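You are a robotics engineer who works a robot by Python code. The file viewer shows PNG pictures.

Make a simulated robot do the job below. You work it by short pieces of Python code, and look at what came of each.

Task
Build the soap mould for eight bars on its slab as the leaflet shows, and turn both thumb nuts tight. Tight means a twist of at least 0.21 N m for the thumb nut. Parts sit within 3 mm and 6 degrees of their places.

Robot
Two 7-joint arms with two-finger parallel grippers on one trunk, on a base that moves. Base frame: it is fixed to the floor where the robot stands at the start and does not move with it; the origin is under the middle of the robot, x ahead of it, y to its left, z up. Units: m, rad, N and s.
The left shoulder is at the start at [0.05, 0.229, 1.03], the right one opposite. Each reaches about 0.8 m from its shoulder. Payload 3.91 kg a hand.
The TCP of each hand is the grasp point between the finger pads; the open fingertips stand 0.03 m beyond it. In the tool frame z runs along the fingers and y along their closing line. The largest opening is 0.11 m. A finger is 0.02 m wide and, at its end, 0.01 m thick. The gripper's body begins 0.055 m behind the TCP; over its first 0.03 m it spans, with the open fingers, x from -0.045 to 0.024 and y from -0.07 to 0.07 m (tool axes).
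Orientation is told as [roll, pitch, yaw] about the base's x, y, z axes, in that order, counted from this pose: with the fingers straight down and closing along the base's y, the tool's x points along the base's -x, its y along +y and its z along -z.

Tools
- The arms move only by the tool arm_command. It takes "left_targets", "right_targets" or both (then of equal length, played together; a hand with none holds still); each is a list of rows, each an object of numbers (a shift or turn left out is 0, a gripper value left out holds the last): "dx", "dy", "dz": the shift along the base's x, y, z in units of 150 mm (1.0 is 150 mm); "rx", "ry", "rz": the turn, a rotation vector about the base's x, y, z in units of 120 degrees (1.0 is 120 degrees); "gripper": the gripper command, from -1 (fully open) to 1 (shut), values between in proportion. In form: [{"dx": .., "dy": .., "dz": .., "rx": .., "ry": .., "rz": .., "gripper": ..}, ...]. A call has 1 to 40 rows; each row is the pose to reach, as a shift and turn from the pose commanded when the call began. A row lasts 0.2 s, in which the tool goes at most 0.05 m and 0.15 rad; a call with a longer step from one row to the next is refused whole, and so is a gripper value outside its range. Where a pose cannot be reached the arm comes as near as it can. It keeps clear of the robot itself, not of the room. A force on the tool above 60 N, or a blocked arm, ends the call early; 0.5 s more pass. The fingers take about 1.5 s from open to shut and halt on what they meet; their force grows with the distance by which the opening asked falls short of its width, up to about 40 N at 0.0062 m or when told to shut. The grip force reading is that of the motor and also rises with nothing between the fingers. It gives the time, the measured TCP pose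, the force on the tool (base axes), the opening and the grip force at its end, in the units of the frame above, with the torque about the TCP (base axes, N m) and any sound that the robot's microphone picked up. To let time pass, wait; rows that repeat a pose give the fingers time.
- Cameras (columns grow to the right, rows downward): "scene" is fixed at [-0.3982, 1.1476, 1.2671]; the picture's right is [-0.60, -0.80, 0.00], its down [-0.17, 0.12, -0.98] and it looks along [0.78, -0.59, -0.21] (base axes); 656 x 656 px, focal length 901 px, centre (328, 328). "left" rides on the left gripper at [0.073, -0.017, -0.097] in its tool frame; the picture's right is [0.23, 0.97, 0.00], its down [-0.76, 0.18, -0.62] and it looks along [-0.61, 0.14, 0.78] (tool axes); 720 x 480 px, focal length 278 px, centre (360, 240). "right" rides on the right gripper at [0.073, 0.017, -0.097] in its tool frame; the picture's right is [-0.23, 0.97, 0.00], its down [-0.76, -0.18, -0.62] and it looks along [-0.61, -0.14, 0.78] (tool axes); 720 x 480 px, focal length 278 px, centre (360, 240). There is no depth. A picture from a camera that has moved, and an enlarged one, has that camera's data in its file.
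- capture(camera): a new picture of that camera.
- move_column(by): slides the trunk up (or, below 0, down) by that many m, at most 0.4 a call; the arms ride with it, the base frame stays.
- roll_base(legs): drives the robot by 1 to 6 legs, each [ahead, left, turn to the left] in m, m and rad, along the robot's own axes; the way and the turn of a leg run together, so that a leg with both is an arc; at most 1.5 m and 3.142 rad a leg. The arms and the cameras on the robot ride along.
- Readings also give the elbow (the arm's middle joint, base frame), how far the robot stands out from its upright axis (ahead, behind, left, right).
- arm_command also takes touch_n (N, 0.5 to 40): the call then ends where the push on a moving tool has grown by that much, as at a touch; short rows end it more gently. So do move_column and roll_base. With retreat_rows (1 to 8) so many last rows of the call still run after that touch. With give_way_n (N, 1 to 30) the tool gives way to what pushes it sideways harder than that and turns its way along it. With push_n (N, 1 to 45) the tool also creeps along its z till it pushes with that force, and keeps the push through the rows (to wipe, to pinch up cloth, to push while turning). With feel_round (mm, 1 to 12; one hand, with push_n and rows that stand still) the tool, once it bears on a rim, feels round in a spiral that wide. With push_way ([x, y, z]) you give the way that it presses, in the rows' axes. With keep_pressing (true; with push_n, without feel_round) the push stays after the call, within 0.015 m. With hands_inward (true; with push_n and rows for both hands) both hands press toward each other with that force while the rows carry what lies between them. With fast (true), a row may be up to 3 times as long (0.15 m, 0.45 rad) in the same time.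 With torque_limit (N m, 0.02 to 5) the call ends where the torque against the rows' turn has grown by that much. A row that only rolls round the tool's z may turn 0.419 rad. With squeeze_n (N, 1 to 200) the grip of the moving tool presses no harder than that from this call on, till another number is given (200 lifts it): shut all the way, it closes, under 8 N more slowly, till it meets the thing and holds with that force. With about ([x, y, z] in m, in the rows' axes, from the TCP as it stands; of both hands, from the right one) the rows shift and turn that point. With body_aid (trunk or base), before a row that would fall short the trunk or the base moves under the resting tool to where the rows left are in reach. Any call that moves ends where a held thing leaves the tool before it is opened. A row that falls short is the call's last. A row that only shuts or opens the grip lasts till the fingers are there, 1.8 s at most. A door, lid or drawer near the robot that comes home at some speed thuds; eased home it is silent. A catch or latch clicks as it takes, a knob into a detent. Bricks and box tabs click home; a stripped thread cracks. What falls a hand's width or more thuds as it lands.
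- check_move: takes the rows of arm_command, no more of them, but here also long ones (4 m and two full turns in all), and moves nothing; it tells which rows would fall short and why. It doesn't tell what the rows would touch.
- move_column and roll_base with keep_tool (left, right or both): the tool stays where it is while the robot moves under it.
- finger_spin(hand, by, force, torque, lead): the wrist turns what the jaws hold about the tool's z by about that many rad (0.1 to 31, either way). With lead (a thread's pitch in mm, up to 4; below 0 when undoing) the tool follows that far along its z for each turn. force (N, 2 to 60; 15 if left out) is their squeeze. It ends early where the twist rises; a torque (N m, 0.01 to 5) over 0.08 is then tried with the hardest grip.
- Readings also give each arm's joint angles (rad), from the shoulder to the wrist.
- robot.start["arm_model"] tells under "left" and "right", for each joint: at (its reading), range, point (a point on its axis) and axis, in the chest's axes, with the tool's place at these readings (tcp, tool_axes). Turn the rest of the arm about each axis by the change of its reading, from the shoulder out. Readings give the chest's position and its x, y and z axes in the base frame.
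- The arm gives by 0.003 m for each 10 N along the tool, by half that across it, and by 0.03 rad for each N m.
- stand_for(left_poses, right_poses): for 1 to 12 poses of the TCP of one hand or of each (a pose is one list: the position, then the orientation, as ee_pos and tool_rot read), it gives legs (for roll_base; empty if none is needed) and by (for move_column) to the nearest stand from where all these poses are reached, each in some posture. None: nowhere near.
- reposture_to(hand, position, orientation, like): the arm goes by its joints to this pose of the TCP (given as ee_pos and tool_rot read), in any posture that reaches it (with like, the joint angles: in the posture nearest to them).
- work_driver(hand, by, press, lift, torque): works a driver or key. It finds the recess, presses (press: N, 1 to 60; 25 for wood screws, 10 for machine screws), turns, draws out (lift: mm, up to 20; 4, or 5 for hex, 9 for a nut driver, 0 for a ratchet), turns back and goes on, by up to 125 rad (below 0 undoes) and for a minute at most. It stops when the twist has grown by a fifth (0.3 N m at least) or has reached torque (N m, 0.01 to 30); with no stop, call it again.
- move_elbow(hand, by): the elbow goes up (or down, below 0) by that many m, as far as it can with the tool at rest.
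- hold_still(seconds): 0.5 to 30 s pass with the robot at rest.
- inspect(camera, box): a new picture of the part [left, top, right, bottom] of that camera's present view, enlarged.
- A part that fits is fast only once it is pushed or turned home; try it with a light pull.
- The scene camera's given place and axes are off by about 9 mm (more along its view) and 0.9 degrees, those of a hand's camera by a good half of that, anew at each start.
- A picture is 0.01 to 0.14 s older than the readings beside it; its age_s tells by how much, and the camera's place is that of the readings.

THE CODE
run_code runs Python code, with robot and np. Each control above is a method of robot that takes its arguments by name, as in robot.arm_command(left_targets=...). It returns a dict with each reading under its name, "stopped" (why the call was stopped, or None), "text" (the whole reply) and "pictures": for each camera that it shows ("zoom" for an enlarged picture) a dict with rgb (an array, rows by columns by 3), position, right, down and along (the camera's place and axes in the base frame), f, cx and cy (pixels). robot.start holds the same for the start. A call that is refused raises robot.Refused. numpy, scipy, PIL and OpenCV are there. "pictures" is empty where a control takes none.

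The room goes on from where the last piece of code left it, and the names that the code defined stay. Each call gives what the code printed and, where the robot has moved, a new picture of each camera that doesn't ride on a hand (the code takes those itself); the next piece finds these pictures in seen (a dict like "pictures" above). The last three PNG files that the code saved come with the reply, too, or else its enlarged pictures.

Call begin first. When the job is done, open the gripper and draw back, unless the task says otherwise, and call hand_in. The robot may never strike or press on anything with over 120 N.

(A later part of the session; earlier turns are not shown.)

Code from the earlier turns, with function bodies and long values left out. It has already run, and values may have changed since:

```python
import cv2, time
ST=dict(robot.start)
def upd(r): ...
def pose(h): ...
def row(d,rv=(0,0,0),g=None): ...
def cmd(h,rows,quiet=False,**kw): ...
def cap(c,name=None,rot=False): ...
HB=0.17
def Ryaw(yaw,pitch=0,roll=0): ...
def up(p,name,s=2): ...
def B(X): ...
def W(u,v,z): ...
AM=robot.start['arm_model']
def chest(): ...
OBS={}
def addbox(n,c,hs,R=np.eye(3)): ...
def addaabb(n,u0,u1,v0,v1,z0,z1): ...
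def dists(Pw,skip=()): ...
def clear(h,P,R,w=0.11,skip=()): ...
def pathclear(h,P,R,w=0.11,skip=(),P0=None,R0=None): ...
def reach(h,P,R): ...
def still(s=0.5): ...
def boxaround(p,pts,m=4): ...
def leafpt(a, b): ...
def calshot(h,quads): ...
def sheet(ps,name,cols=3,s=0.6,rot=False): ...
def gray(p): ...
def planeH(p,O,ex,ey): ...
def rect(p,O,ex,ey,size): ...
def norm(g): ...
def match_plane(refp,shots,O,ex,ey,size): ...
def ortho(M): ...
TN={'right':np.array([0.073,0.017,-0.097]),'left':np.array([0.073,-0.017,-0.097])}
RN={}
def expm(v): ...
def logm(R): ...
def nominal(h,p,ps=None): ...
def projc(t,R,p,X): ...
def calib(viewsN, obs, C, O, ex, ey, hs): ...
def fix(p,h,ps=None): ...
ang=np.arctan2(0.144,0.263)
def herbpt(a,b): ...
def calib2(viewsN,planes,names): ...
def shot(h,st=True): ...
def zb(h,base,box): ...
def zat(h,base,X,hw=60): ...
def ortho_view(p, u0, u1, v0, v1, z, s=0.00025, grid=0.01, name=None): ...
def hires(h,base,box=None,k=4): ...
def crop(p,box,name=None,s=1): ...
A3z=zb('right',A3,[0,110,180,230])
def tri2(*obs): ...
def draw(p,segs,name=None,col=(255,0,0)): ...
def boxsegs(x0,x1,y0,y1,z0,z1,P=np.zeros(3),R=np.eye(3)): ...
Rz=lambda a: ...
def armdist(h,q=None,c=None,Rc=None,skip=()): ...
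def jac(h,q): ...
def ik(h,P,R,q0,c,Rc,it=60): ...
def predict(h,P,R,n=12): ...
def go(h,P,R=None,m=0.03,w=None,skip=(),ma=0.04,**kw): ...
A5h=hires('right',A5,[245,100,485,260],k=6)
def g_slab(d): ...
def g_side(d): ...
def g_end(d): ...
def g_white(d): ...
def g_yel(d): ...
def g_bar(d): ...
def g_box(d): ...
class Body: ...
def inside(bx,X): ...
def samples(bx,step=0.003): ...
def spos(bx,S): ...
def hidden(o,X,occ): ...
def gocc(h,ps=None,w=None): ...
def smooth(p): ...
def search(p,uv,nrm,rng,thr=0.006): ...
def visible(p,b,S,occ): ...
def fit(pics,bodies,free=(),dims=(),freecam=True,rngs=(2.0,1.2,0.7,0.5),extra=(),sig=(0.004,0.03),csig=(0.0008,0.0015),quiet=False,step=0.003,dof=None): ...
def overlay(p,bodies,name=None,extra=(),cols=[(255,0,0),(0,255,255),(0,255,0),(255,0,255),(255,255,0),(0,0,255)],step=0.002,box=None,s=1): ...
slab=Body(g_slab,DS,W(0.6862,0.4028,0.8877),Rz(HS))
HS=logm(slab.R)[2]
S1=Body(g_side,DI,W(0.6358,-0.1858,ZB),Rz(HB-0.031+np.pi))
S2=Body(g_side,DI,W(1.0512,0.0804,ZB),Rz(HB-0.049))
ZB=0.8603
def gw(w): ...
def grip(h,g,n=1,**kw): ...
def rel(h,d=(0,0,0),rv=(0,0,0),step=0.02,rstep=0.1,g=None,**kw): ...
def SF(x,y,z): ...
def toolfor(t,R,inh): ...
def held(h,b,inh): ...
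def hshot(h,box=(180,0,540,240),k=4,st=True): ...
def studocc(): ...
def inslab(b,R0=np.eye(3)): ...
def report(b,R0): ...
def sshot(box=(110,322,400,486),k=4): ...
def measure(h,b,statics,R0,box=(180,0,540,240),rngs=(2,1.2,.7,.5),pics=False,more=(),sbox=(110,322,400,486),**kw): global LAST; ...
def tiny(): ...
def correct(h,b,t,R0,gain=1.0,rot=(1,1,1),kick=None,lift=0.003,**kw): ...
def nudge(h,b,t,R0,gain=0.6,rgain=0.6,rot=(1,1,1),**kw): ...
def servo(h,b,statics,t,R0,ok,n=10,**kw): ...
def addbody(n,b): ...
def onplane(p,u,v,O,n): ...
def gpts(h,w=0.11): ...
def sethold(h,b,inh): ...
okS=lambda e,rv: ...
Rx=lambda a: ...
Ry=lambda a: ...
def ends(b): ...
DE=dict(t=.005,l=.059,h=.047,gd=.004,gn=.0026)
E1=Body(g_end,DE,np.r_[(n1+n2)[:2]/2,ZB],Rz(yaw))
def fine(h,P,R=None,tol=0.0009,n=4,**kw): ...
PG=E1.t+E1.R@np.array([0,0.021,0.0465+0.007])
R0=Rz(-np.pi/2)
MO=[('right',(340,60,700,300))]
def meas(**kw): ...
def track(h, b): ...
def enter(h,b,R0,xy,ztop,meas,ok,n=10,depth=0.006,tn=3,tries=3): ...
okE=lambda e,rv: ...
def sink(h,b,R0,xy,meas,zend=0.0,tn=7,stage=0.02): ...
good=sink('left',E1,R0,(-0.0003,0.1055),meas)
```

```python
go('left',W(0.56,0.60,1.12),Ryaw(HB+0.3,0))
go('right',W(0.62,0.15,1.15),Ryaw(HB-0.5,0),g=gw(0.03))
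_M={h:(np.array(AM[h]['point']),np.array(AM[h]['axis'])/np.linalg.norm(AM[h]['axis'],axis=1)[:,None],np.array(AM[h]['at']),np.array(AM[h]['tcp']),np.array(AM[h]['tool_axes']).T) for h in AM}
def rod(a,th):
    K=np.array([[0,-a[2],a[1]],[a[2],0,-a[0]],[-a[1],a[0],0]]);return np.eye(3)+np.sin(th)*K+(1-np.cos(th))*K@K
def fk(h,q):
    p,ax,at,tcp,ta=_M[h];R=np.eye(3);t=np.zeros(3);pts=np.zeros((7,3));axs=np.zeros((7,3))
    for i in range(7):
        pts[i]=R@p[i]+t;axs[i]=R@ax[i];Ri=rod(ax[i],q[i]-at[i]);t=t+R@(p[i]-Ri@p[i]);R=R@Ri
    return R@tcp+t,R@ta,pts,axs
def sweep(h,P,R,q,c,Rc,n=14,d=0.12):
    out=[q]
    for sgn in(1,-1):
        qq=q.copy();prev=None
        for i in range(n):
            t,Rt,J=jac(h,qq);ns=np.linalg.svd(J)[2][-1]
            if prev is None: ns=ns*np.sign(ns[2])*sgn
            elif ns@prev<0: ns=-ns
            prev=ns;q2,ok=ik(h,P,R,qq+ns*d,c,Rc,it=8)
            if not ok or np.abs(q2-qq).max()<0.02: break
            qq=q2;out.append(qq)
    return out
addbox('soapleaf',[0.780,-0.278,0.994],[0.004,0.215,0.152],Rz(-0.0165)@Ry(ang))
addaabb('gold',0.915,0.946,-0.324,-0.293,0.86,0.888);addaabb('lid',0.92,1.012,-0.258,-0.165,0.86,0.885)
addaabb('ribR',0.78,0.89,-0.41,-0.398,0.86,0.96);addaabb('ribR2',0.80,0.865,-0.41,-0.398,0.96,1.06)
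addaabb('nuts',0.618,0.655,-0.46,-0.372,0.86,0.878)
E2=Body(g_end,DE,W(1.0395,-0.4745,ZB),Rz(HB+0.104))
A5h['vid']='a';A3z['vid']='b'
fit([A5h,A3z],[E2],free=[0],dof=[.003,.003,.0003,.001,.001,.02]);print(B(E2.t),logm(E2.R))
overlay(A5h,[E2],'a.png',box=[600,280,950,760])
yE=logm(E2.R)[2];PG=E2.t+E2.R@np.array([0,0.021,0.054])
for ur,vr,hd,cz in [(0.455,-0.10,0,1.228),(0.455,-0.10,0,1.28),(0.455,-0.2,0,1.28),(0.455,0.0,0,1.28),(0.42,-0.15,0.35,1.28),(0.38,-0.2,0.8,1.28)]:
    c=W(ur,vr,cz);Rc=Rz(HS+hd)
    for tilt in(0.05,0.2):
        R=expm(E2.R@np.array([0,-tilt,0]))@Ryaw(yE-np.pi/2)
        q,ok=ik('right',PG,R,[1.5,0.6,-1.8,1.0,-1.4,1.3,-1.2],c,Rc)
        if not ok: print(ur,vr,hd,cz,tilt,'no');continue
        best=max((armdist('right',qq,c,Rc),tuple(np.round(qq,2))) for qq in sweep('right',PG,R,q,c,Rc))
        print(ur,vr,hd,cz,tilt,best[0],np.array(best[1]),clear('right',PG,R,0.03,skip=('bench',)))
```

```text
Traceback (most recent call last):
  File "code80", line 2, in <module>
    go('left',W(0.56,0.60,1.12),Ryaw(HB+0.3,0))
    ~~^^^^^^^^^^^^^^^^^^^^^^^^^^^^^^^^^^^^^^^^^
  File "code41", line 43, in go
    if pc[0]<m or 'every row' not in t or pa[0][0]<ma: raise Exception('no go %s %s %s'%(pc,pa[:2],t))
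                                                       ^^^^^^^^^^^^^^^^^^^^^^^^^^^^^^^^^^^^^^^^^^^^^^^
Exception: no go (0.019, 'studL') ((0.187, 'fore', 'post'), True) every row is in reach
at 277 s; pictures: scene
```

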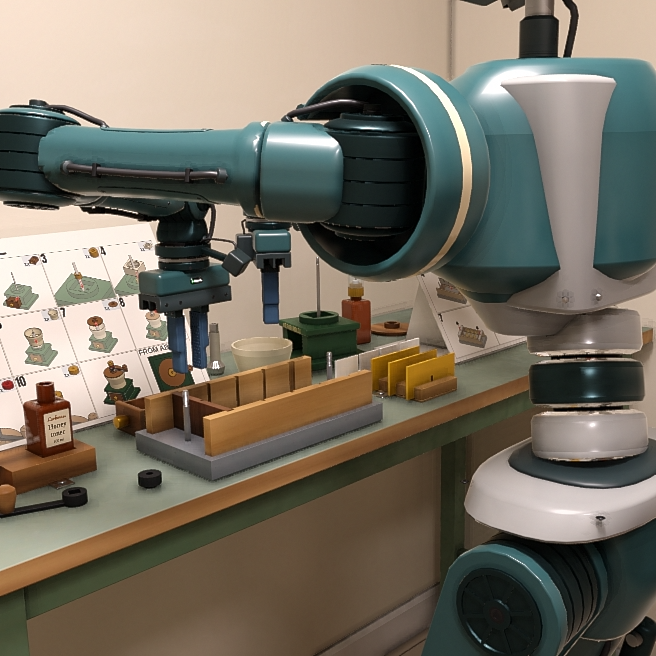

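```python
rel('left',[0,0,0.05],quiet=True)
go('left',W(0.56,0.60,1.12),Ryaw(HB+0.3,0))
go('right',W(0.62,0.15,1.15),Ryaw(HB-0.5,0),g=gw(0.03))
_M={h:(np.array(AM[h]['point']),np.array(AM[h]['axis'])/np.linalg.norm(AM[h]['axis'],axis=1)[:,None],np.array(AM[h]['at']),np.array(AM[h]['tcp']),np.array(AM[h]['tool_axes']).T) for h in AM}
def rod(a,th):
    K=np.array([[0,-a[2],a[1]],[a[2],0,-a[0]],[-a[1],a[0],0]]);return np.eye(3)+np.sin(th)*K+(1-np.cos(th))*K@K
def fk(h,q):
    p,ax,at,tcp,ta=_M[h];R=np.eye(3);t=np.zeros(3);pts=np.zeros((7,3));axs=np.zeros((7,3))
    for i in range(7):
        pts[i]=R@p[i]+t;axs[i]=R@ax[i];Ri=rod(ax[i],q[i]-at[i]);t=t+R@(p[i]-Ri@p[i]);R=R@Ri
    return R@tcp+t,R@ta,pts,axs
def sweep(h,P,R,q,c,Rc,n=14,d=0.12):
    out=[q]
    for sgn in(1,-1):
        qq=q.copy();prev=None
        for i in range(n):
            t,Rt,J=jac(h,qq);ns=np.linalg.svd(J)[2][-1]
            if prev is None: ns=ns*np.sign(ns[2])*sgn
            elif ns@prev<0: ns=-ns
            prev=ns;q2,ok=ik(h,P,R,qq+ns*d,c,Rc,it=8)
            if not ok or np.abs(q2-qq).max()<0.02: break
            qq=q2;out.append(qq)
    return out
addbox('soapleaf',[0.780,-0.278,0.994],[0.004,0.215,0.152],Rz(-0.0165)@Ry(ang))
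addaabb('gold',0.915,0.946,-0.324,-0.293,0.86,0.888);addaabb('lid',0.92,1.012,-0.258,-0.165,0.86,0.885)
addaabb('ribR',0.78,0.89,-0.41,-0.398,0.86,0.96);addaabb('ribR2',0.80,0.865,-0.41,-0.398,0.96,1.06)
addaabb('nuts',0.618,0.655,-0.46,-0.372,0.86,0.878)
DE['h']=0.047
E2=Body(g_end,DE,W(1.0395,-0.4745,ZB),Rz(HB+0.104))
A5h['vid']='a';A3z['vid']='b'
fit([A5h,A3z],[E2],free=[0],dof=[.003,.003,.0003,.001,.001,.02]);print(B(E2.t),logm(E2.R))
overlay(A5h,[E2],'a.png',box=[600,280,950,760])
yE=logm(E2.R)[2];PG=E2.t+E2.R@np.array([0,0.021,0.054])
for ur,vr,hd,cz in [(0.455,-0.10,0,1.228),(0.455,-0.10,0,1.28),(0.455,-0.2,0,1.28),(0.455,0.0,0,1.28),(0.42,-0.15,0.35,1.28),(0.38,-0.2,0.8,1.28)]:
    c=W(ur,vr,cz);Rc=Rz(HS+hd)
    for tilt in(0.05,0.2):
        R=expm(E2.R@np.array([0,-tilt,0]))@Ryaw(yE-np.pi/2)
        q,ok=ik('right',PG,R,[1.5,0.6,-1.8,1.0,-1.4,1.3,-1.2],c,Rc)
        if not ok: print(ur,vr,hd,cz,tilt,'no');continue
        best=max((armdist('right',qq,c,Rc),tuple(np.round(qq,2))) for qq in sweep('right',PG,R,q,c,Rc))
        print(ur,vr,hd,cz,tilt,best[0],np.array(best[1]),clear('right',PG,R,0.03,skip=('bench',)))
```

```text
left t=279.6 p [0.4524 0.6841 1.1208] rpy [-0.005 -0.003  0.473] F [0.2, 0.1, 0.1] T [0.02, 0.01, 0.04] w 0.0198 gf 0.0 stop: None
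   B [0.5616 0.5977 1.1208] arm (0.302, 'fore', 'post') q [1.967, 1.108, -1.674, 2.386, -1.271, 1.613, -1.56]
right t=282.4 p [0.5846 0.2537 1.1521] rpy [ 0.002  0.003 -0.332] F [-0.6, 0.3, -0.2] T [-0.03, 0.02, 0.0] w 0.0293 gf 0.0 stop: None
   B [0.6191 0.1511 1.1521] arm (0.323, 'fore', 'soapleaf') q [1.951, 1.044, -1.621, 2.135, -1.258, 1.7, -1.534]
fit n=216 inl=0.93 {0: [171, 45]}
 body 0 moved [ 0.2  0.3  0.1 -0.   0.4  3.2] sd [0.83 1.   0.29 0.99 0.93 1.86]
 cams [[0.1, -0.0, 0.2, 0.3, 0.5, 0.5], [0.1, -0.3, 0.1, 0.2, 0.4, 0.7]]
[ 1.0397 -0.4742  0.8604] [-0.0001  0.0004  0.2772]
0.455 -0.1 0 1.228 0.05 (0.027, 'fore', 'soapleaf') [ 1.73  0.54 -2.49  0.99 -0.92  0.95 -1.5 ] (0.016, 'back')
0.455 -0.1 0 1.228 0.2 (0.016, 'elbow', 'rwall') [ 1.78  0.62 -2.5   1.17 -1.05  0.75 -1.39] (0.025, 'back')
0.455 -0.1 0 1.28 0.05 (0.036, 'fore', 'soapleaf') [ 1.59  0.49 -2.48  0.88 -0.88  0.89 -1.55] (0.016, 'back')
0.455 -0.1 0 1.28 0.2 (0.029, 'elbow', 'rwall') [ 1.65  0.58 -2.49  1.07 -1.02  0.67 -1.43] (0.025, 'back')
0.455 -0.2 0 1.28 0.05 (-0.004, 'elbow', 'rwall') [ 1.63  0.34 -2.49  0.99 -0.93  0.85 -1.3 ] (0.016, 'back')
0.455 -0.2 0 1.28 0.2 (-0.022, 'elbow', 'rwall') [ 1.68  0.4  -2.52  1.17 -1.11  0.64 -1.12] (0.025, 'back')
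0.455 0.0 0 1.28 0.05 (0.018, 'fore', 'soapleaf') [ 1.48  0.53 -2.53  0.53 -0.65  1.01 -1.92] (0.016, 'back')
0.455 0.0 0 1.28 0.2 (0.017, 'fore', 'soapleaf') [ 1.57  0.65 -2.52  0.81 -0.74  0.75 -1.84] (0.025, 'back')
0.42 -0.15 0.35 1.28 0.05 (0.003, 'elbow', 'rwall') [ 1.71  0.95 -2.51  1.19 -1.12  0.82 -1.31] (0.016, 'back')
0.42 -0.15 0.35 1.28 0.2 (-0.018, 'elbow', 'rwall') [ 1.76  1.03 -2.54  1.34 -1.32  0.65 -1.14] (0.025, 'back')
0.38 -0.2 0.8 1.28 0.05 (-0.016, 'elbow', 'rwall') [ 0.22  1.63 -0.92  1.35 -1.34  0.86 -1.22] (0.016, 'back')
0.38 -0.2 0.8 1.28 0.2 (-0.02, 'elbow', 'rwall') [ 0.2   1.71 -1.01  1.48 -1.42  0.61 -1.09] (0.025, 'back')
at 282 s; pictures: scene, a.png
```

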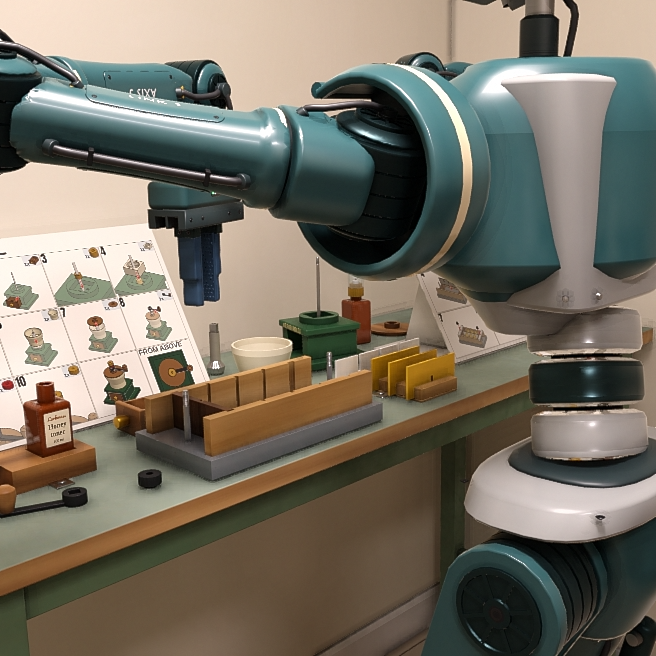

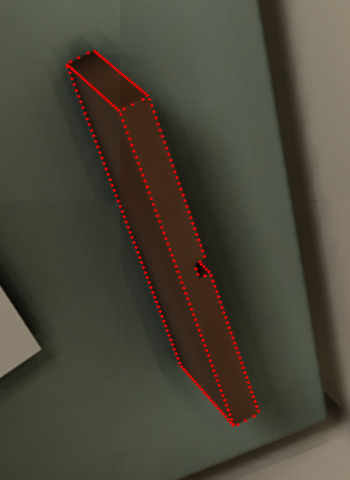

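```python
DB=dict(t=.012,l=.076,h=.010,lip=.004,li=.070)
yb=np.arctan2(*(W(0.943,-0.353,0)-W(0.981,-0.4995,0))[1::-1])-np.pi/2
B1=Body(g_bar,DB,W(0.962,-0.4265,ZB+0.004),Rz(yb))
fit([A5h],[B1],free=[0],dims=[(DB,'t'),(DB,'l')],dof=[.003,.003,.0005,.001,.001,.02]);print(B(B1.t),logm(B1.R))
overlay(A5h,[B1],'a.png',box=[250,180,700,700])
KEY=['back','rwall','soapleaf','spray','rod','ribR2']
skipk=[k for k in OBS if k not in KEY]
def bodyok(ur,vr,hd):
    pts=np.array([[0.07,0.2],[0.07,-0.2],[0.075,0],[-0.13,0.21],[-0.13,-0.21]])@Rz(hd-0.0165)[:2,:2].T+[ur,vr]
    allp=np.array([[0.2,0.19],[0.2,-0.19],[-0.295,0.2],[-0.295,-0.2],[0.14,0.34],[0.14,-0.34],[-0.05,-0.34],[-0.05,0.34]])@Rz(hd-0.0165)[:2,:2].T+[ur,vr]
    return round(0.574-pts[:,0].max(),3),round(allp[:,1].min()+0.585,3)
def evalst(h,P,R,ur,vr,hd,cz):
    c=W(ur,vr,cz);Rc=Rz(HS+hd);best=None
    for q0 in([1.5,0.6,-2.2,1.0,-1.2,1.0,-1.2],[1.5,0.6,-2.2,1.0,-1.2,1.0,1.5]):
        q,ok=ik(h,P,R,q0,c,Rc)
        if ok:
            b=max((armdist(h,qq,c,Rc,skipk),tuple(np.round(qq,2))) for qq in sweep(h,P,R,q,c,Rc,n=9,d=0.2))
            return b
    return None
t0=time.time()
tg={'E2':(E2.t+E2.R@np.array([0,0.021,0.058]),expm(E2.R@np.array([0,-0.03,0]))@Ryaw(yE-np.pi/2)),'B1':(B1.t+B1.R@np.array([0,0.0,0.030]),Ryaw(logm(B1.R)[2]-np.pi/2))}
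for h,sts in [('right',[(0.465,-0.06,0),(0.465,-0.12,0),(0.465,-0.17,0),(0.42,-0.12,-0.25),(0.42,-0.17,-0.25)]),('left',[(0.465,-0.2,0),(0.41,-0.2,-0.3),(0.37,-0.2,-0.6),(0.345,-0.2,-0.9),(0.335,-0.25,-1.2),(0.32,-0.3,-1.57)])]:
    for st in sts:
        for n,(P,R) in tg.items():
            b=evalst(h,P,R,*st,1.28)
            print(h,st,bodyok(*st),n,None if b is None else (b[0],np.array(b[1])))
print(time.time()-t0)
```

```text
fit n=131 inl=0.98 {0: [131]}
 body 0 moved [ 0.2 -0.8  0.   0.   0.  -3.4] sd [1.04 1.16 0.5  1.   1.   1.79]
 dims {'t': (np.float64(12.25), np.float64(0.05)), 'l': (np.float64(76.43), np.float64(0.22))}
 cams [[-0.1, -0.1, 0.0, 0.1, -0.0, -0.0]]
[ 0.9624 -0.4272  0.8643] [0.     0.     0.4204]
right (0.465, -0.06, 0) (np.float64(0.034), np.float64(0.183)) E2 ((0.033, 'wrist', 'back'), array([ 1.57,  0.58, -2.42,  0.85, -0.93,  0.95, -1.62]))
right (0.465, -0.06, 0) (np.float64(0.034), np.float64(0.183)) B1 ((0.005, 'fore', 'soapleaf'), array([ 1.69,  0.7 , -2.53,  1.3 , -1.13,  0.77, -1.47]))
right (0.465, -0.12, 0) (np.float64(0.034), np.float64(0.123)) E2 ((0.029, 'elbow', 'rwall'), array([ 1.62,  0.51, -2.44,  0.97, -0.98,  0.9 , -1.45]))
right (0.465, -0.12, 0) (np.float64(0.034), np.float64(0.123)) B1 ((-0.007, 'elbow', 'rwall'), array([ 1.65,  0.64, -2.42,  1.37, -1.28,  0.81, -1.26]))
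right (0.465, -0.17, 0) (np.float64(0.034), np.float64(0.073)) E2 ((0.001, 'elbow', 'rwall'), array([ 1.63,  0.43, -2.44,  1.03, -1.  ,  0.88, -1.32]))
right (0.465, -0.17, 0) (np.float64(0.034), np.float64(0.073)) B1 ((-0.016, 'elbow', 'rwall'), array([ 1.71,  0.48, -2.54,  1.4 , -1.18,  0.73, -1.16]))
right (0.42, -0.12, -0.25) (np.float64(0.034), np.float64(0.1)) E2 None
right (0.42, -0.12, -0.25) (np.float64(0.034), np.float64(0.1)) B1 ((-0.024, 'fore', 'soapleaf'), array([ 1.48,  0.06, -2.49,  0.63, -0.79,  1.  , -1.71]))
right (0.42, -0.17, -0.25) (np.float64(0.034), np.float64(0.05)) E2 None
right (0.42, -0.17, -0.25) (np.float64(0.034), np.float64(0.05)) B1 ((-0.021, 'fore', 'soapleaf'), array([ 1.5 , -0.01, -2.5 ,  0.68, -0.81,  0.98, -1.6 ]))
left (0.465, -0.2, 0) (np.float64(0.034), np.float64(0.043)) E2 None
left (0.465, -0.2, 0) (np.float64(0.034), np.float64(0.043)) B1 None
left (0.41, -0.2, -0.3) (np.float64(0.035), np.float64(0.018)) E2 None
left (0.41, -0.2, -0.3) (np.float64(0.035), np.float64(0.018)) B1 None
left (0.37, -0.2, -0.6) (np.float64(0.031), np.float64(0.027)) E2 None
left (0.37, -0.2, -0.6) (np.float64(0.031), np.float64(0.027)) B1 ((-0.009, 'fore', 'soapleaf'), array([ 1.43,  0.02, -2.5 ,  0.48, -0.75,  1.05,  2.74]))
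left (0.345, -0.2, -0.9) (np.float64(0.028), np.float64(0.067)) E2 None
left (0.345, -0.2, -0.9) (np.float64(0.028), np.float64(0.067)) B1 ((0.025, 'fore', 'soapleaf'), array([ 1.59,  0.55, -2.48,  0.99, -0.95,  0.87,  2.93]))
left (0.335, -0.25, -1.2) (np.float64(0.027), np.float64(0.082)) E2 ((0.033, 'wrist', 'back'), array([ 1.7 ,  1.09, -2.54,  1.04, -1.03,  0.89,  2.63]))
left (0.335, -0.25, -1.2) (np.float64(0.027), np.float64(0.082)) B1 None
left (0.32, -0.3, -1.57) (np.float64(0.042), np.float64(0.082)) E2 ((0.033, 'wrist', 'back'), array([ 1.9 ,  1.98, -2.28,  1.22, -1.59,  1.13,  2.56]))
left (0.32, -0.3, -1.57) (np.float64(0.042), np.float64(0.082)) B1 ((0.039, 'fore', 'soapleaf'), array([ 0.63,  1.88, -1.76,  1.55, -1.02,  0.53,  2.73]))
2.3252816200256348
at 282 s; pictures: a.png
```

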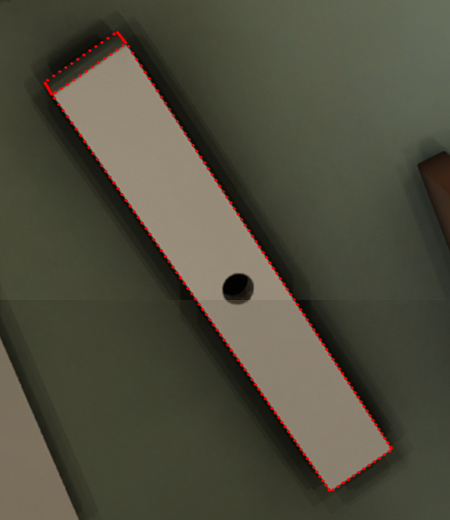

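```python
res_=[]
for st in [(0.465,-0.03,0),(0.465,-0.07,0),(0.465,-0.11,0)]:
  for off in(0,-0.04):
    for tl in(0,0.12,0.25):
      for tc in(-0.35,0,0.35):
        R=expm(B1.R@np.array([0,tl,0]))@expm(B1.R@np.array([tc,0,0]))@Ryaw(logm(B1.R)[2]-np.pi/2)
        P=B1.t+B1.R@np.array([0,off,0.001])-R[:,2]*0.029
        b=evalst('right',P,R,*st,1.28)
        if b: res_.append((b[0][0],st,off,tl,tc,b[0][1:],b[1],clear('right',P,R,0.04,skip=('bench',))))
for r_ in sorted(res_,reverse=True)[:14]: print(r_[:6],np.array(r_[6]),r_[7])
print([ (r_[0],r_[1:5]) for r_ in sorted(res_,reverse=True) if r_[3]==0][:5])
tiny()
```

```text
(0.027, (0.465, -0.11, 0), 0, 0.25, 0, ('fore', 'soapleaf')) [ 1.59  0.46 -2.49  1.05 -0.96  1.08 -1.51] (0.032, 'stand')
(0.024, (0.465, -0.11, 0), -0.04, 0.25, 0, ('fore', 'soapleaf')) [ 1.56  0.49 -2.48  0.93 -0.94  1.12 -1.63] (0.041, 'back')
(0.022, (0.465, -0.07, 0), 0, 0.25, 0, ('fore', 'soapleaf')) [ 1.58  0.52 -2.49  1.   -0.96  1.1  -1.6 ] (0.032, 'stand')
(0.021, (0.465, -0.11, 0), 0, 0.25, -0.35, ('fore', 'soapleaf')) [ 1.62  0.35 -2.54  1.19 -1.32  1.11 -1.13] (0.027, 'ribR')
(0.021, (0.465, -0.11, 0), 0, 0.12, 0, ('fore', 'soapleaf')) [ 1.66  0.54 -2.51  1.23 -1.06  0.91 -1.42] (0.023, 'ribR')
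(0.021, (0.465, -0.11, 0), -0.04, 0.25, -0.35, ('fore', 'soapleaf')) [ 1.6   0.4  -2.54  1.12 -1.33  1.1  -1.23] (0.037, 'ribR')
(0.019, (0.465, -0.07, 0), -0.04, 0.25, 0, ('fore', 'soapleaf')) [ 1.53  0.53 -2.48  0.84 -0.92  1.15 -1.74] (0.041, 'back')
(0.017, (0.465, -0.03, 0), 0, 0.25, 0, ('fore', 'soapleaf')) [ 1.56  0.57 -2.49  0.92 -0.95  1.12 -1.7 ] (0.032, 'stand')
(0.017, (0.465, -0.07, 0), 0, 0.12, 0, ('fore', 'soapleaf')) [ 1.65  0.61 -2.5   1.18 -1.05  0.93 -1.52] (0.023, 'ribR')
(0.017, (0.465, -0.07, 0), -0.04, 0.25, -0.35, ('fore', 'soapleaf')) [ 1.59  0.47 -2.54  1.09 -1.34  1.09 -1.31] (0.037, 'ribR')
(0.017, (0.465, -0.11, 0), -0.04, 0.12, 0, ('elbow', 'rwall')) [ 1.63  0.58 -2.49  1.12 -1.02  0.95 -1.55] (0.04, 'stand')
(0.015, (0.465, -0.07, 0), -0.04, 0.12, 0, ('fore', 'soapleaf')) [ 1.6   0.64 -2.48  1.04 -1.    0.97 -1.66] (0.04, 'stand')
(0.013, (0.465, -0.03, 0), -0.04, 0.25, -0.35, ('fore', 'soapleaf')) [ 1.58  0.53 -2.54  1.03 -1.34  1.07 -1.4 ] (0.037, 'ribR')
(0.012, (0.465, -0.03, 0), 0, 0.12, 0, ('fore', 'soapleaf')) [ 1.63  0.66 -2.5   1.1  -1.03  0.95 -1.63] (0.023, 'ribR')
[(0.01, ((0.465, -0.11, 0), 0, 0, 0)), (0.006, ((0.465, -0.07, 0), 0, 0, 0)), (0.006, ((0.465, -0.07, 0), -0.04, 0, 0)), (0.003, ((0.465, -0.07, 0), -0.04, 0, 0.35)), (0.002, ((0.465, -0.03, 0), 0, 0, 0))]
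at 282 s; pictures: z.png
```

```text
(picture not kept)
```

```python
print(ST['trunk travel left (down, up)'])
r=upd(robot.move_column(by=0.052));still();print(ST['chest position'],ST['trunk travel left (down, up)'])
def CH(x,y,z): c,Rc=chest();return c+Rc@np.array([x,y,z])
go('right',CH(0.48,-0.15,-0.04),Ryaw(yE-np.pi/2))
print('elbow',B(ST['right_elbow']),ST['right_joint angles'])
r=upd(robot.move_elbow(hand='right',by=0.2));print(r['text'][-600:]);print('elbow',B(ST['right_elbow']),ST['right_joint angles'])
still();q=np.array(ST['right_joint angles'])
rel('right',W(0.03,-0.05,-0.05),step=0.02);print('elbow',B(ST['right_elbow']),ST['right_joint angles'])
c,Rc=chest();print(ik('right',*pose('right'),q,c,Rc))
```

```text
[-0.452, 0.051]
[0.1907, 0.4206, 1.2823] [-0.503, 0.0]
right t=286.3 p [0.6893 0.3523 1.2413] rpy [-0.002 -0.004 -1.298] F [0.4, -1.0, 0.6] T [-0.03, -0.04, 0.02] w 0.0293 gf 0.1 stop: None
   B [0.739  0.2306 1.2413] arm (0.334, 'elbow', 'soapleaf') q [1.997, 0.585, -1.705, 1.555, -1.22, 1.686, -0.712]
elbow [ 0.5541 -0.0032  1.3917] [1.997, 0.585, -1.705, 1.555, -1.22, 1.686, -0.712]
.2412]
right_tool_rot: [-0.002, -0.003, -1.297]
right_wrist_force: [-0.3, -0.5, 0.3]
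right_torque: [0.03, 0.0, -0.01]
right_width: 0.0293
right_gripper_force: 0.1
right_joint angles: [2.498, 0.316, -2.496, 1.559, -0.637, 1.246, -1.035]
right_elbow: [0.4819, 0.1506, 1.5144]
right hand out of reach, approached as far as the arm can: row 1
trunk travel left (down, up): [-0.503, 0.0]
robot x, y, heading: [0.1878, 0.4203, 0.167]
stands out: [0.539, 0.295, 0.555, 0.385]
chest position: [0.1902, 0.4207, 1.2835]
chest axes: [[0.9862, 0.1654, -0.0001], [-0.1654, 0.9862, 0.0002], [0.0001, -0.0002, 1.0]]
elbow [0.5004 0.0669 1.5144] [2.498, 0.316, -2.496, 1.559, -0.637, 1.246, -1.035]
right t=289.7 p [0.7259 0.3097 1.19  ] rpy [-0.002 -0.003 -1.295] F [0.5, 0.6, -0.7] T [-0.02, 0.02, 0.01] w 0.0293 gf 0.1 stop: None
elbow [0.5286 0.0158 1.4512] [2.272, 0.504, -2.347, 1.511, -0.922, 1.293, -1.011]
(array([ 2.3676,  0.4001, -2.5356,  1.5107, -0.745 ,  1.1887, -1.1098]), True)
at 290 s; pictures: scene
```

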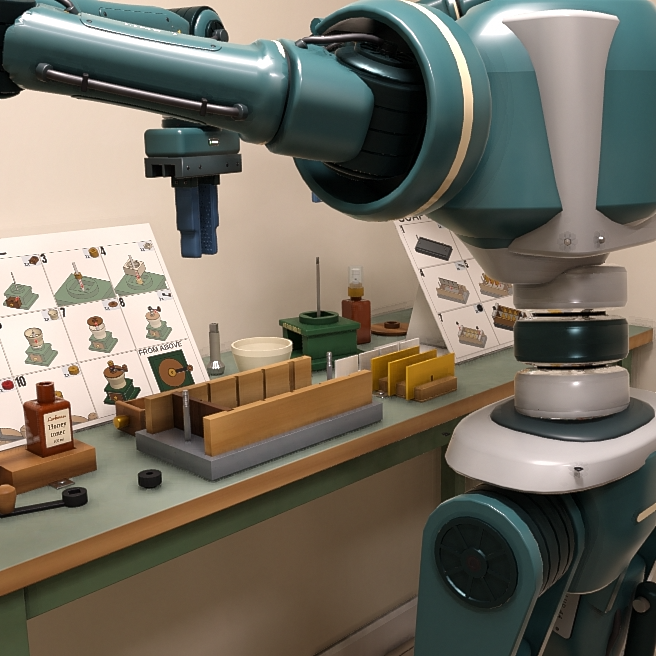

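```python
for i in range(4):
    rel('right',W(0.01,-0.01,-0.01)*(1 if i%2 else -1),step=0.005,quiet=True);print(ST['right_joint angles'],B(ST['right_elbow']))
r=upd(robot.move_elbow(hand='right',by=0.1));print(ST['right_joint angles'],B(ST['right_elbow']))
rel('right',W(0,0,-0.02),step=0.05,quiet=True);print(ST['right_joint angles'],B(ST['right_elbow']))
grip('right',gw(0.02));print(ST['right_joint angles'])
grip('right',gw(0.03));print(ST['right_joint angles'])
still(1);print(ST['right_joint angles'])
```

```text
[2.236, 0.552, -2.217, 1.545, -1.002, 1.372, -0.93] [0.5304 0.0042 1.4403]
[2.169, 0.578, -2.164, 1.504, -1.059, 1.398, -0.949] [ 0.5366 -0.0069  1.4259]
[2.194, 0.572, -2.15, 1.539, -1.047, 1.408, -0.909] [ 0.5309 -0.0002  1.4312]
[2.164, 0.579, -2.159, 1.508, -1.065, 1.398, -0.946] [ 0.5352 -0.0017  1.4253]
[2.363, 0.41, -2.522, 1.508, -0.761, 1.199, -1.103] [0.5231 0.0383 1.4783]
[2.316, 0.436, -2.494, 1.534, -0.822, 1.173, -1.063] [0.5286 0.0317 1.4665]
right t=296.4 p [0.725  0.3101 1.172 ] rpy [-0.002 -0.005 -1.297] F [1.0, 0.0, -0.4] T [0.0, 0.01, 0.02] w 0.0195 gf 0.1 stop: None
[2.316, 0.436, -2.494, 1.534, -0.822, 1.173, -1.063]
right t=297.0 p [0.7251 0.3101 1.1721] rpy [-0.002 -0.005 -1.297] F [-0.1, -0.8, -0.1] T [-0.01, 0.02, -0.01] w 0.0292 gf 0.0 stop: None
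[2.316, 0.436, -2.494, 1.534, -0.822, 1.173, -1.063]
[2.316, 0.436, -2.494, 1.534, -0.822, 1.173, -1.063]
at 298 s; pictures: scene
```

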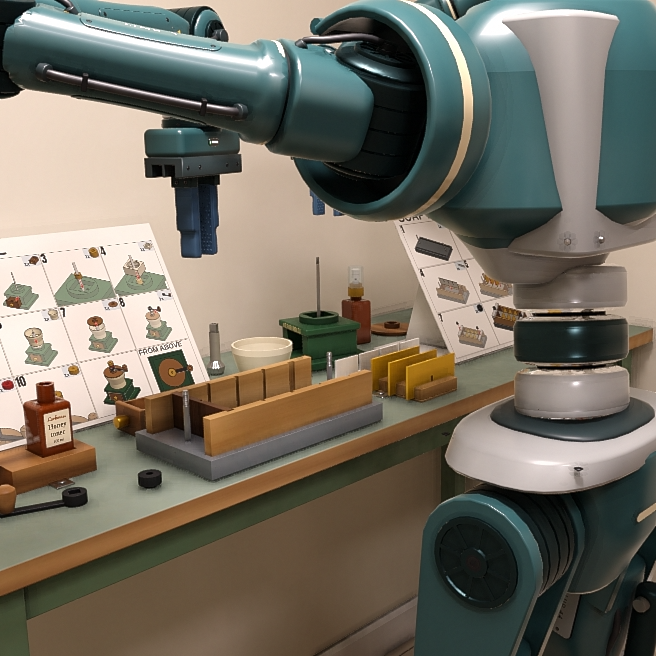

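```python
def ik3(h,P,R,q0,c,Rc,q3):
    Pl=Rc.T@(P-c);Rl=Rc.T@R;q=np.array(q0,float);q[2]=q3;idx=[0,1,3,4,5,6];rg=np.array(AM[h]['range'])
    for _ in range(50):
        t,Rt,J=jac(h,q);e=np.r_[Pl-t,logm(Rl@Rt.T)*0.3];J[3:]*=0.3;J=J[:,idx]
        if np.linalg.norm(e)<2e-4: return q,True
        dq=J.T@np.linalg.solve(J@J.T+1e-5*np.eye(6),e);dq*=min(1,0.3/np.abs(dq).max());q[idx]+=dq;q=np.clip(q,rg[:,0]+.02,rg[:,1]-.02)
    return q,False
def armall(h,q,c,Rc):
    t,Rt,pts,_=fk(h,q);pts=c+pts@Rc.T;out={}
    for nm,a,b,r in[('up',pts[1],pts[3],0.052),('elb',pts[3],pts[3],0.068),('fore',pts[3],pts[5],0.043),('wr',pts[5],pts[5],0.045)]:
        d=dists(a+np.outer(np.linspace(0,1,30),b-a),skipk)
        for n in('soapleaf','rwall','back'):
            if n not in out or d[n]-r<out[n][0]: out[n]=(round(d[n]-r,3),nm)
    return out
PG=E2.t+E2.R@np.array([0,0.021,0.058]);RG=expm(E2.R@np.array([0,-0.04,0]))@Ryaw(yE-np.pi/2)
for vr in(-0.05,-0.08,-0.11):
    c=W(0.462,vr,1.283);Rc=Rz(0.167);print('vr',vr)
    for P in[W(0.94,vr-0.17,1.24),W(0.99,-0.43,1.22),W(1.02,-0.45,1.12),W(1.03,-0.453,1.02),PG]:
        for q3 in(-2.5,-2.35):
            q,ok=ik3('right',P,RG,[2,.5,-2.4,1.2,-.9,1.1,-1.3],c,Rc,q3);print('  ',B(P),q3,ok,armall('right',q,c,Rc))
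```

```text
vr -0.05
   [ 0.94 -0.22  1.24] -2.5 True {'soapleaf': (0.267, 'wr'), 'rwall': (0.136, 'elb'), 'back': (0.136, 'wr')}
   [ 0.94 -0.22  1.24] -2.35 True {'soapleaf': (0.267, 'wr'), 'rwall': (0.113, 'elb'), 'back': (0.136, 'wr')}
   [ 0.99 -0.43  1.22] -2.5 True {'soapleaf': (0.249, 'fore'), 'rwall': (0.037, 'elb'), 'back': (0.082, 'wr')}
   [ 0.99 -0.43  1.22] -2.35 True {'soapleaf': (0.242, 'fore'), 'rwall': (0.026, 'elb'), 'back': (0.082, 'wr')}
   [ 1.02 -0.45  1.12] -2.5 True {'soapleaf': (0.175, 'fore'), 'rwall': (0.043, 'elb'), 'back': (0.052, 'wr')}
   [ 1.02 -0.45  1.12] -2.35 True {'soapleaf': (0.169, 'fore'), 'rwall': (0.032, 'elb'), 'back': (0.052, 'wr')}
   [ 1.03  -0.453  1.02 ] -2.5 True {'soapleaf': (0.106, 'fore'), 'rwall': (0.054, 'elb'), 'back': (0.042, 'wr')}
   [ 1.03  -0.453  1.02 ] -2.35 True {'soapleaf': (0.1, 'fore'), 'rwall': (0.044, 'elb'), 'back': (0.042, 'wr')}
   [ 1.0375 -0.4533  0.9184] -2.5 True {'soapleaf': (0.038, 'fore'), 'rwall': (0.083, 'elb'), 'back': (0.035, 'wr')}
   [ 1.0375 -0.4533  0.9184] -2.35 True {'soapleaf': (0.032, 'fore'), 'rwall': (0.074, 'elb'), 'back': (0.035, 'wr')}
vr -0.08
   [ 0.94 -0.25  1.24] -2.5 True {'soapleaf': (0.267, 'wr'), 'rwall': (0.106, 'elb'), 'back': (0.135, 'wr')}
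   [ 0.94 -0.25  1.24] -2.35 True {'soapleaf': (0.267, 'wr'), 'rwall': (0.083, 'elb'), 'back': (0.135, 'wr')}
   [ 0.99 -0.43  1.22] -2.5 True {'soapleaf': (0.252, 'fore'), 'rwall': (0.018, 'elb'), 'back': (0.082, 'wr')}
   [ 0.99 -0.43  1.22] -2.35 True {'soapleaf': (0.245, 'fore'), 'rwall': (0.005, 'elb'), 'back': (0.082, 'wr')}
   [ 1.02 -0.45  1.12] -2.5 True {'soapleaf': (0.178, 'fore'), 'rwall': (0.022, 'elb'), 'back': (0.052, 'wr')}
   [ 1.02 -0.45  1.12] -2.35 True {'soapleaf': (0.172, 'fore'), 'rwall': (0.01, 'elb'), 'back': (0.052, 'wr')}
   [ 1.03  -0.453  1.02 ] -2.5 True {'soapleaf': (0.109, 'fore'), 'rwall': (0.033, 'elb'), 'back': (0.042, 'wr')}
   [ 1.03  -0.453  1.02 ] -2.35 True {'soapleaf': (0.102, 'fore'), 'rwall': (0.021, 'elb'), 'back': (0.042, 'wr')}
   [ 1.0375 -0.4533  0.9184] -2.5 True {'soapleaf': (0.042, 'fore'), 'rwall': (0.06, 'elb'), 'back': (0.035, 'wr')}
   [ 1.0375 -0.4533  0.9184] -2.35 True {'soapleaf': (0.036, 'fore'), 'rwall': (0.05, 'elb'), 'back': (0.035, 'wr')}
vr -0.11
   [ 0.94 -0.28  1.24] -2.5 True {'soapleaf': (0.267, 'wr'), 'rwall': (0.076, 'elb'), 'back': (0.135, 'wr')}
   [ 0.94 -0.28  1.24] -2.35 True {'soapleaf': (0.267, 'wr'), 'rwall': (0.053, 'elb'), 'back': (0.135, 'wr')}
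   [ 0.99 -0.43  1.22] -2.5 True {'soapleaf': (0.255, 'fore'), 'rwall': (0.001, 'elb'), 'back': (0.082, 'wr')}
   [ 0.99 -0.43  1.22] -2.35 True {'soapleaf': (0.248, 'fore'), 'rwall': (-0.013, 'elb'), 'back': (0.082, 'wr')}
   [ 1.02 -0.45  1.12] -2.5 True {'soapleaf': (0.181, 'fore'), 'rwall': (0.003, 'elb'), 'back': (0.052, 'wr')}
   [ 1.02 -0.45  1.12] -2.35 True {'soapleaf': (0.175, 'fore'), 'rwall': (-0.01, 'elb'), 'back': (0.052, 'wr')}
   [ 1.03  -0.453  1.02 ] -2.5 True {'soapleaf': (0.112, 'fore'), 'rwall': (0.013, 'elb'), 'back': (0.042, 'wr')}
   [ 1.03  -0.453  1.02 ] -2.35 True {'soapleaf': (0.105, 'fore'), 'rwall': (0.001, 'elb'), 'back': (0.042, 'wr')}
   [ 1.0375 -0.4533  0.9184] -2.5 True {'soapleaf': (0.046, 'fore'), 'rwall': (0.04, 'elb'), 'back': (0.035, 'wr')}
   [ 1.0375 -0.4533  0.9184] -2.35 True {'soapleaf': (0.039, 'fore'), 'rwall': (0.028, 'elb'), 'back': (0.035, 'wr')}
at 298 s; pictures: none, as the robot has not moved
```

```python
go('right',CH(0.46,-0.15,-0.035),Ryaw(yE-np.pi/2))
r=upd(robot.move_elbow(hand='right',by=0.1))
def walk(u,v,hd=None,**kw):
    x,y,h=ST['robot x, y, heading'];d=Rz(h).T@(W(u,v,0)-np.array([x,y,0]))
    r=upd(robot.roll_base(legs=[[float(d[0]),float(d[1]),0.0 if hd is None else float(hd-h)]],**kw));still()
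    print('base',B(ST['robot x, y, heading']),r['stopped'],'R',B(pose('right')[0]),'L',B(pose('left')[0]));return r
walk(0.37,-0.05)
print(armdist('right'),armdist('left'))
walk(0.46,-0.05,0.16)
print(armdist('right'),armdist('left'),ST['right_joint angles'])
```

```text
right t=299.1 p [0.6714 0.3477 1.2492] rpy [-0.001  0.    -1.295] F [-0.5, 0.7, 0.2] T [-0.02, -0.01, 0.01] w 0.0292 gf 0.1 stop: None
   B [0.7205 0.2291 1.2492] arm (0.356, 'wrist', 'back') q [2.361, 0.508, -2.182, 1.63, -0.901, 1.414, -0.827]
base [ 0.3757 -0.0465  0.169 ] None R [ 0.8379 -0.1958  1.2479] L [0.6781 0.1711 1.1718]
(0.166, 'elbow', 'rwall') (0.329, 'wrist', 'soapleaf')
base [ 0.4578 -0.0474  0.159 ] stopped in leg 1: the robot was blocked (the scanner: something stands in the base's way); the commanded pose is now the measured one R [ 0.9121 -0.203   1.2496] L [0.7548 0.1655 1.1709]
(0.155, 'wrist', 'back') (0.296, 'wrist', 'soapleaf') [2.583, 0.3, -2.553, 1.627, -0.562, 1.218, -1.059]
at 310 s; pictures: scene
```

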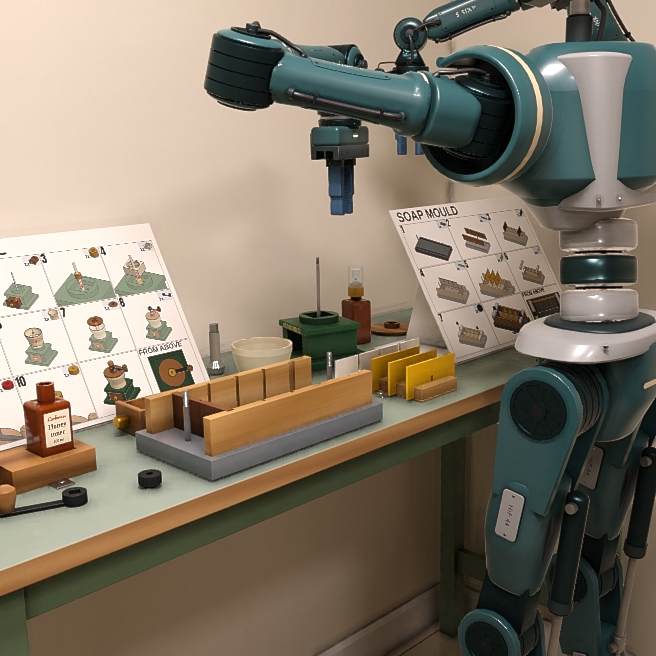

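```python
R=Ryaw(HB+0.0,0.45,-1.05)
P=W(0.86,0.17,1.22)-R@TN['left'];print(B(P),B(R@RN['left'][:,2]),pathclear('left',P,R,0.02),reach('left',P,R),predict('left',P,R))
R=Ryaw(HB+0.3,0.3,-1.05)
P=W(0.86,0.17,1.22)-R@TN['left'];print(B(P),B(R@RN['left'][:,2]),pathclear('left',P,R,0.02),reach('left',P,R),predict('left',P,R))
```

```text
[0.8983 0.0943 1.1315] [ 0.324  -0.6078 -0.725 ] (0.053, 'rod') every row is in reach ((0.096, 'wrist', 'herbleaf'), True, array([ 1.4071,  0.9812, -1.5546,  1.6274, -0.5567,  1.15  , -2.5489]))
[0.9312 0.1128 1.1382] [ 0.5891 -0.4539 -0.6685] (0.066, 'rod') every row is in reach ((0.119, 'wrist', 'herbleaf'), True, array([ 1.4194,  1.1006, -1.5489,  1.7533, -0.6771,  0.8334, -2.4526]))
at 310 s; pictures: scene
```

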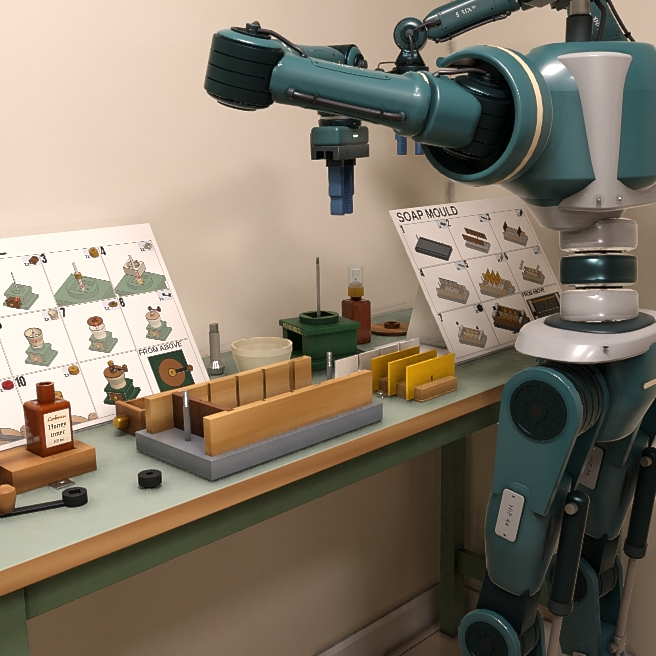

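```python
R=Ryaw(HB-0.1,0.25,-1.4)
P=W(0.85,0.15,1.21)-R@TN['left'];print(B(P),B(R@RN['left'][:,2]))
go('left',P,R)
def creep(P,R,stepl=0.04,mmin=0.022,gmin=0.01,touch=None,skip=('bench',),verbose=True):
    h='right'
    for i in range(30):
        still();p,r_=pose(h);d=np.array(P)-p;rv=logm(R@r_.T);n=np.linalg.norm(d)
        if n<0.0015 and np.linalg.norm(rv)<0.012: return True
        s_=min(1,stepl/max(n,1e-9),0.12/max(np.linalg.norm(rv),1e-9));d=d*s_;rv=rv*s_
        if ST['right_joint angles'][2]>-2.46: upd(robot.move_elbow(hand=h,by=0.05));still()
        c,Rc=chest();q=np.array(ST['right_joint angles'])
        q2,ok=ik3(h,p+d,expm(rv)@r_,q,c,Rc,q[2]+(0.07 if touch is None else 0.15));pa=armall(h,q2,c,Rc);pg=clear(h,p+d,expm(rv)@r_,ST['right_width'],skip)
        if not ok or min(v[0] for v in pa.values())<mmin or pg[0]<gmin: print('refuse',ok,pa,pg);return False
        r=cmd(h,[row(d,rv)],quiet=True,**({} if touch is None else dict(touch_n=touch)))
        c,Rc=chest()
        if verbose: print(B(pose(h)[0]),ST['right_joint angles'][2],armall(h,ST['right_joint angles'],c,Rc),pg,r['stopped'])
        if r['stopped']: return False
        if s_==1 and n<0.006: return True
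    return False
creep(W(0.985,-0.33,1.20),RG) and creep(W(1.0,-0.38,1.10),RG)
a=shot('left');up(a,'a.png');up(cap('right'),'b.png',1)
```

```text
[0.9029 0.0515 1.1597] [ 0.4437 -0.7947 -0.4142]
left t=313.1 p [0.8815 0.2022 1.1587] rpy [-1.404  0.252  0.072] F [0.9, 0.2, 0.9] T [-0.01, -0.02, -0.02] w 0.0198 gf 0.0 stop: None
   B [0.903  0.0502 1.1587] arm (0.101, 'wrist', 'herbleaf') q [1.239, 0.948, -1.396, 1.67, -0.346, 0.986, -2.873]
[ 0.9304 -0.237   1.238 ] -2.498 {'soapleaf': (0.263, 'wr'), 'rwall': (0.125, 'elb'), 'back': (0.138, 'wr')} (0.094, 'soapleaf') None
[ 0.9497 -0.268   1.2244] -2.414 {'soapleaf': (0.255, 'wr'), 'rwall': (0.096, 'elb'), 'back': (0.122, 'wr')} (0.096, 'soapleaf') None
[ 0.9659 -0.3004  1.2127] -2.431 {'soapleaf': (0.247, 'fore'), 'rwall': (0.087, 'elb'), 'back': (0.105, 'wr')} (0.087, 'back') None
[ 0.9853 -0.3302  1.1991] -2.501 {'soapleaf': (0.24, 'fore'), 'rwall': (0.085, 'elb'), 'back': (0.089, 'wr')} (0.07, 'back') None
[ 0.9841 -0.3299  1.1995] -2.473 {'soapleaf': (0.238, 'fore'), 'rwall': (0.08, 'elb'), 'back': (0.091, 'wr')} (0.07, 'back') None
[ 0.9873 -0.3479  1.1636] -2.368 {'soapleaf': (0.205, 'fore'), 'rwall': (0.06, 'elb'), 'back': (0.086, 'wr')} (0.065, 'back') None
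[ 0.9974 -0.3623  1.1266] -2.457 {'soapleaf': (0.179, 'fore'), 'rwall': (0.064, 'elb'), 'back': (0.076, 'wr')} (0.061, 'back') None
[ 1.0006 -0.3825  1.0975] -2.433 {'soapleaf': (0.155, 'fore'), 'rwall': (0.054, 'elb'), 'back': (0.072, 'wr')} (0.054, 'back') None
[ 1.0009 -0.3783  1.0996] -2.548 {'soapleaf': (0.161, 'fore'), 'rwall': (0.069, 'elb'), 'back': (0.073, 'wr')} (0.054, 'back') None
at 330 s; pictures: scene, a.png, b.png
```

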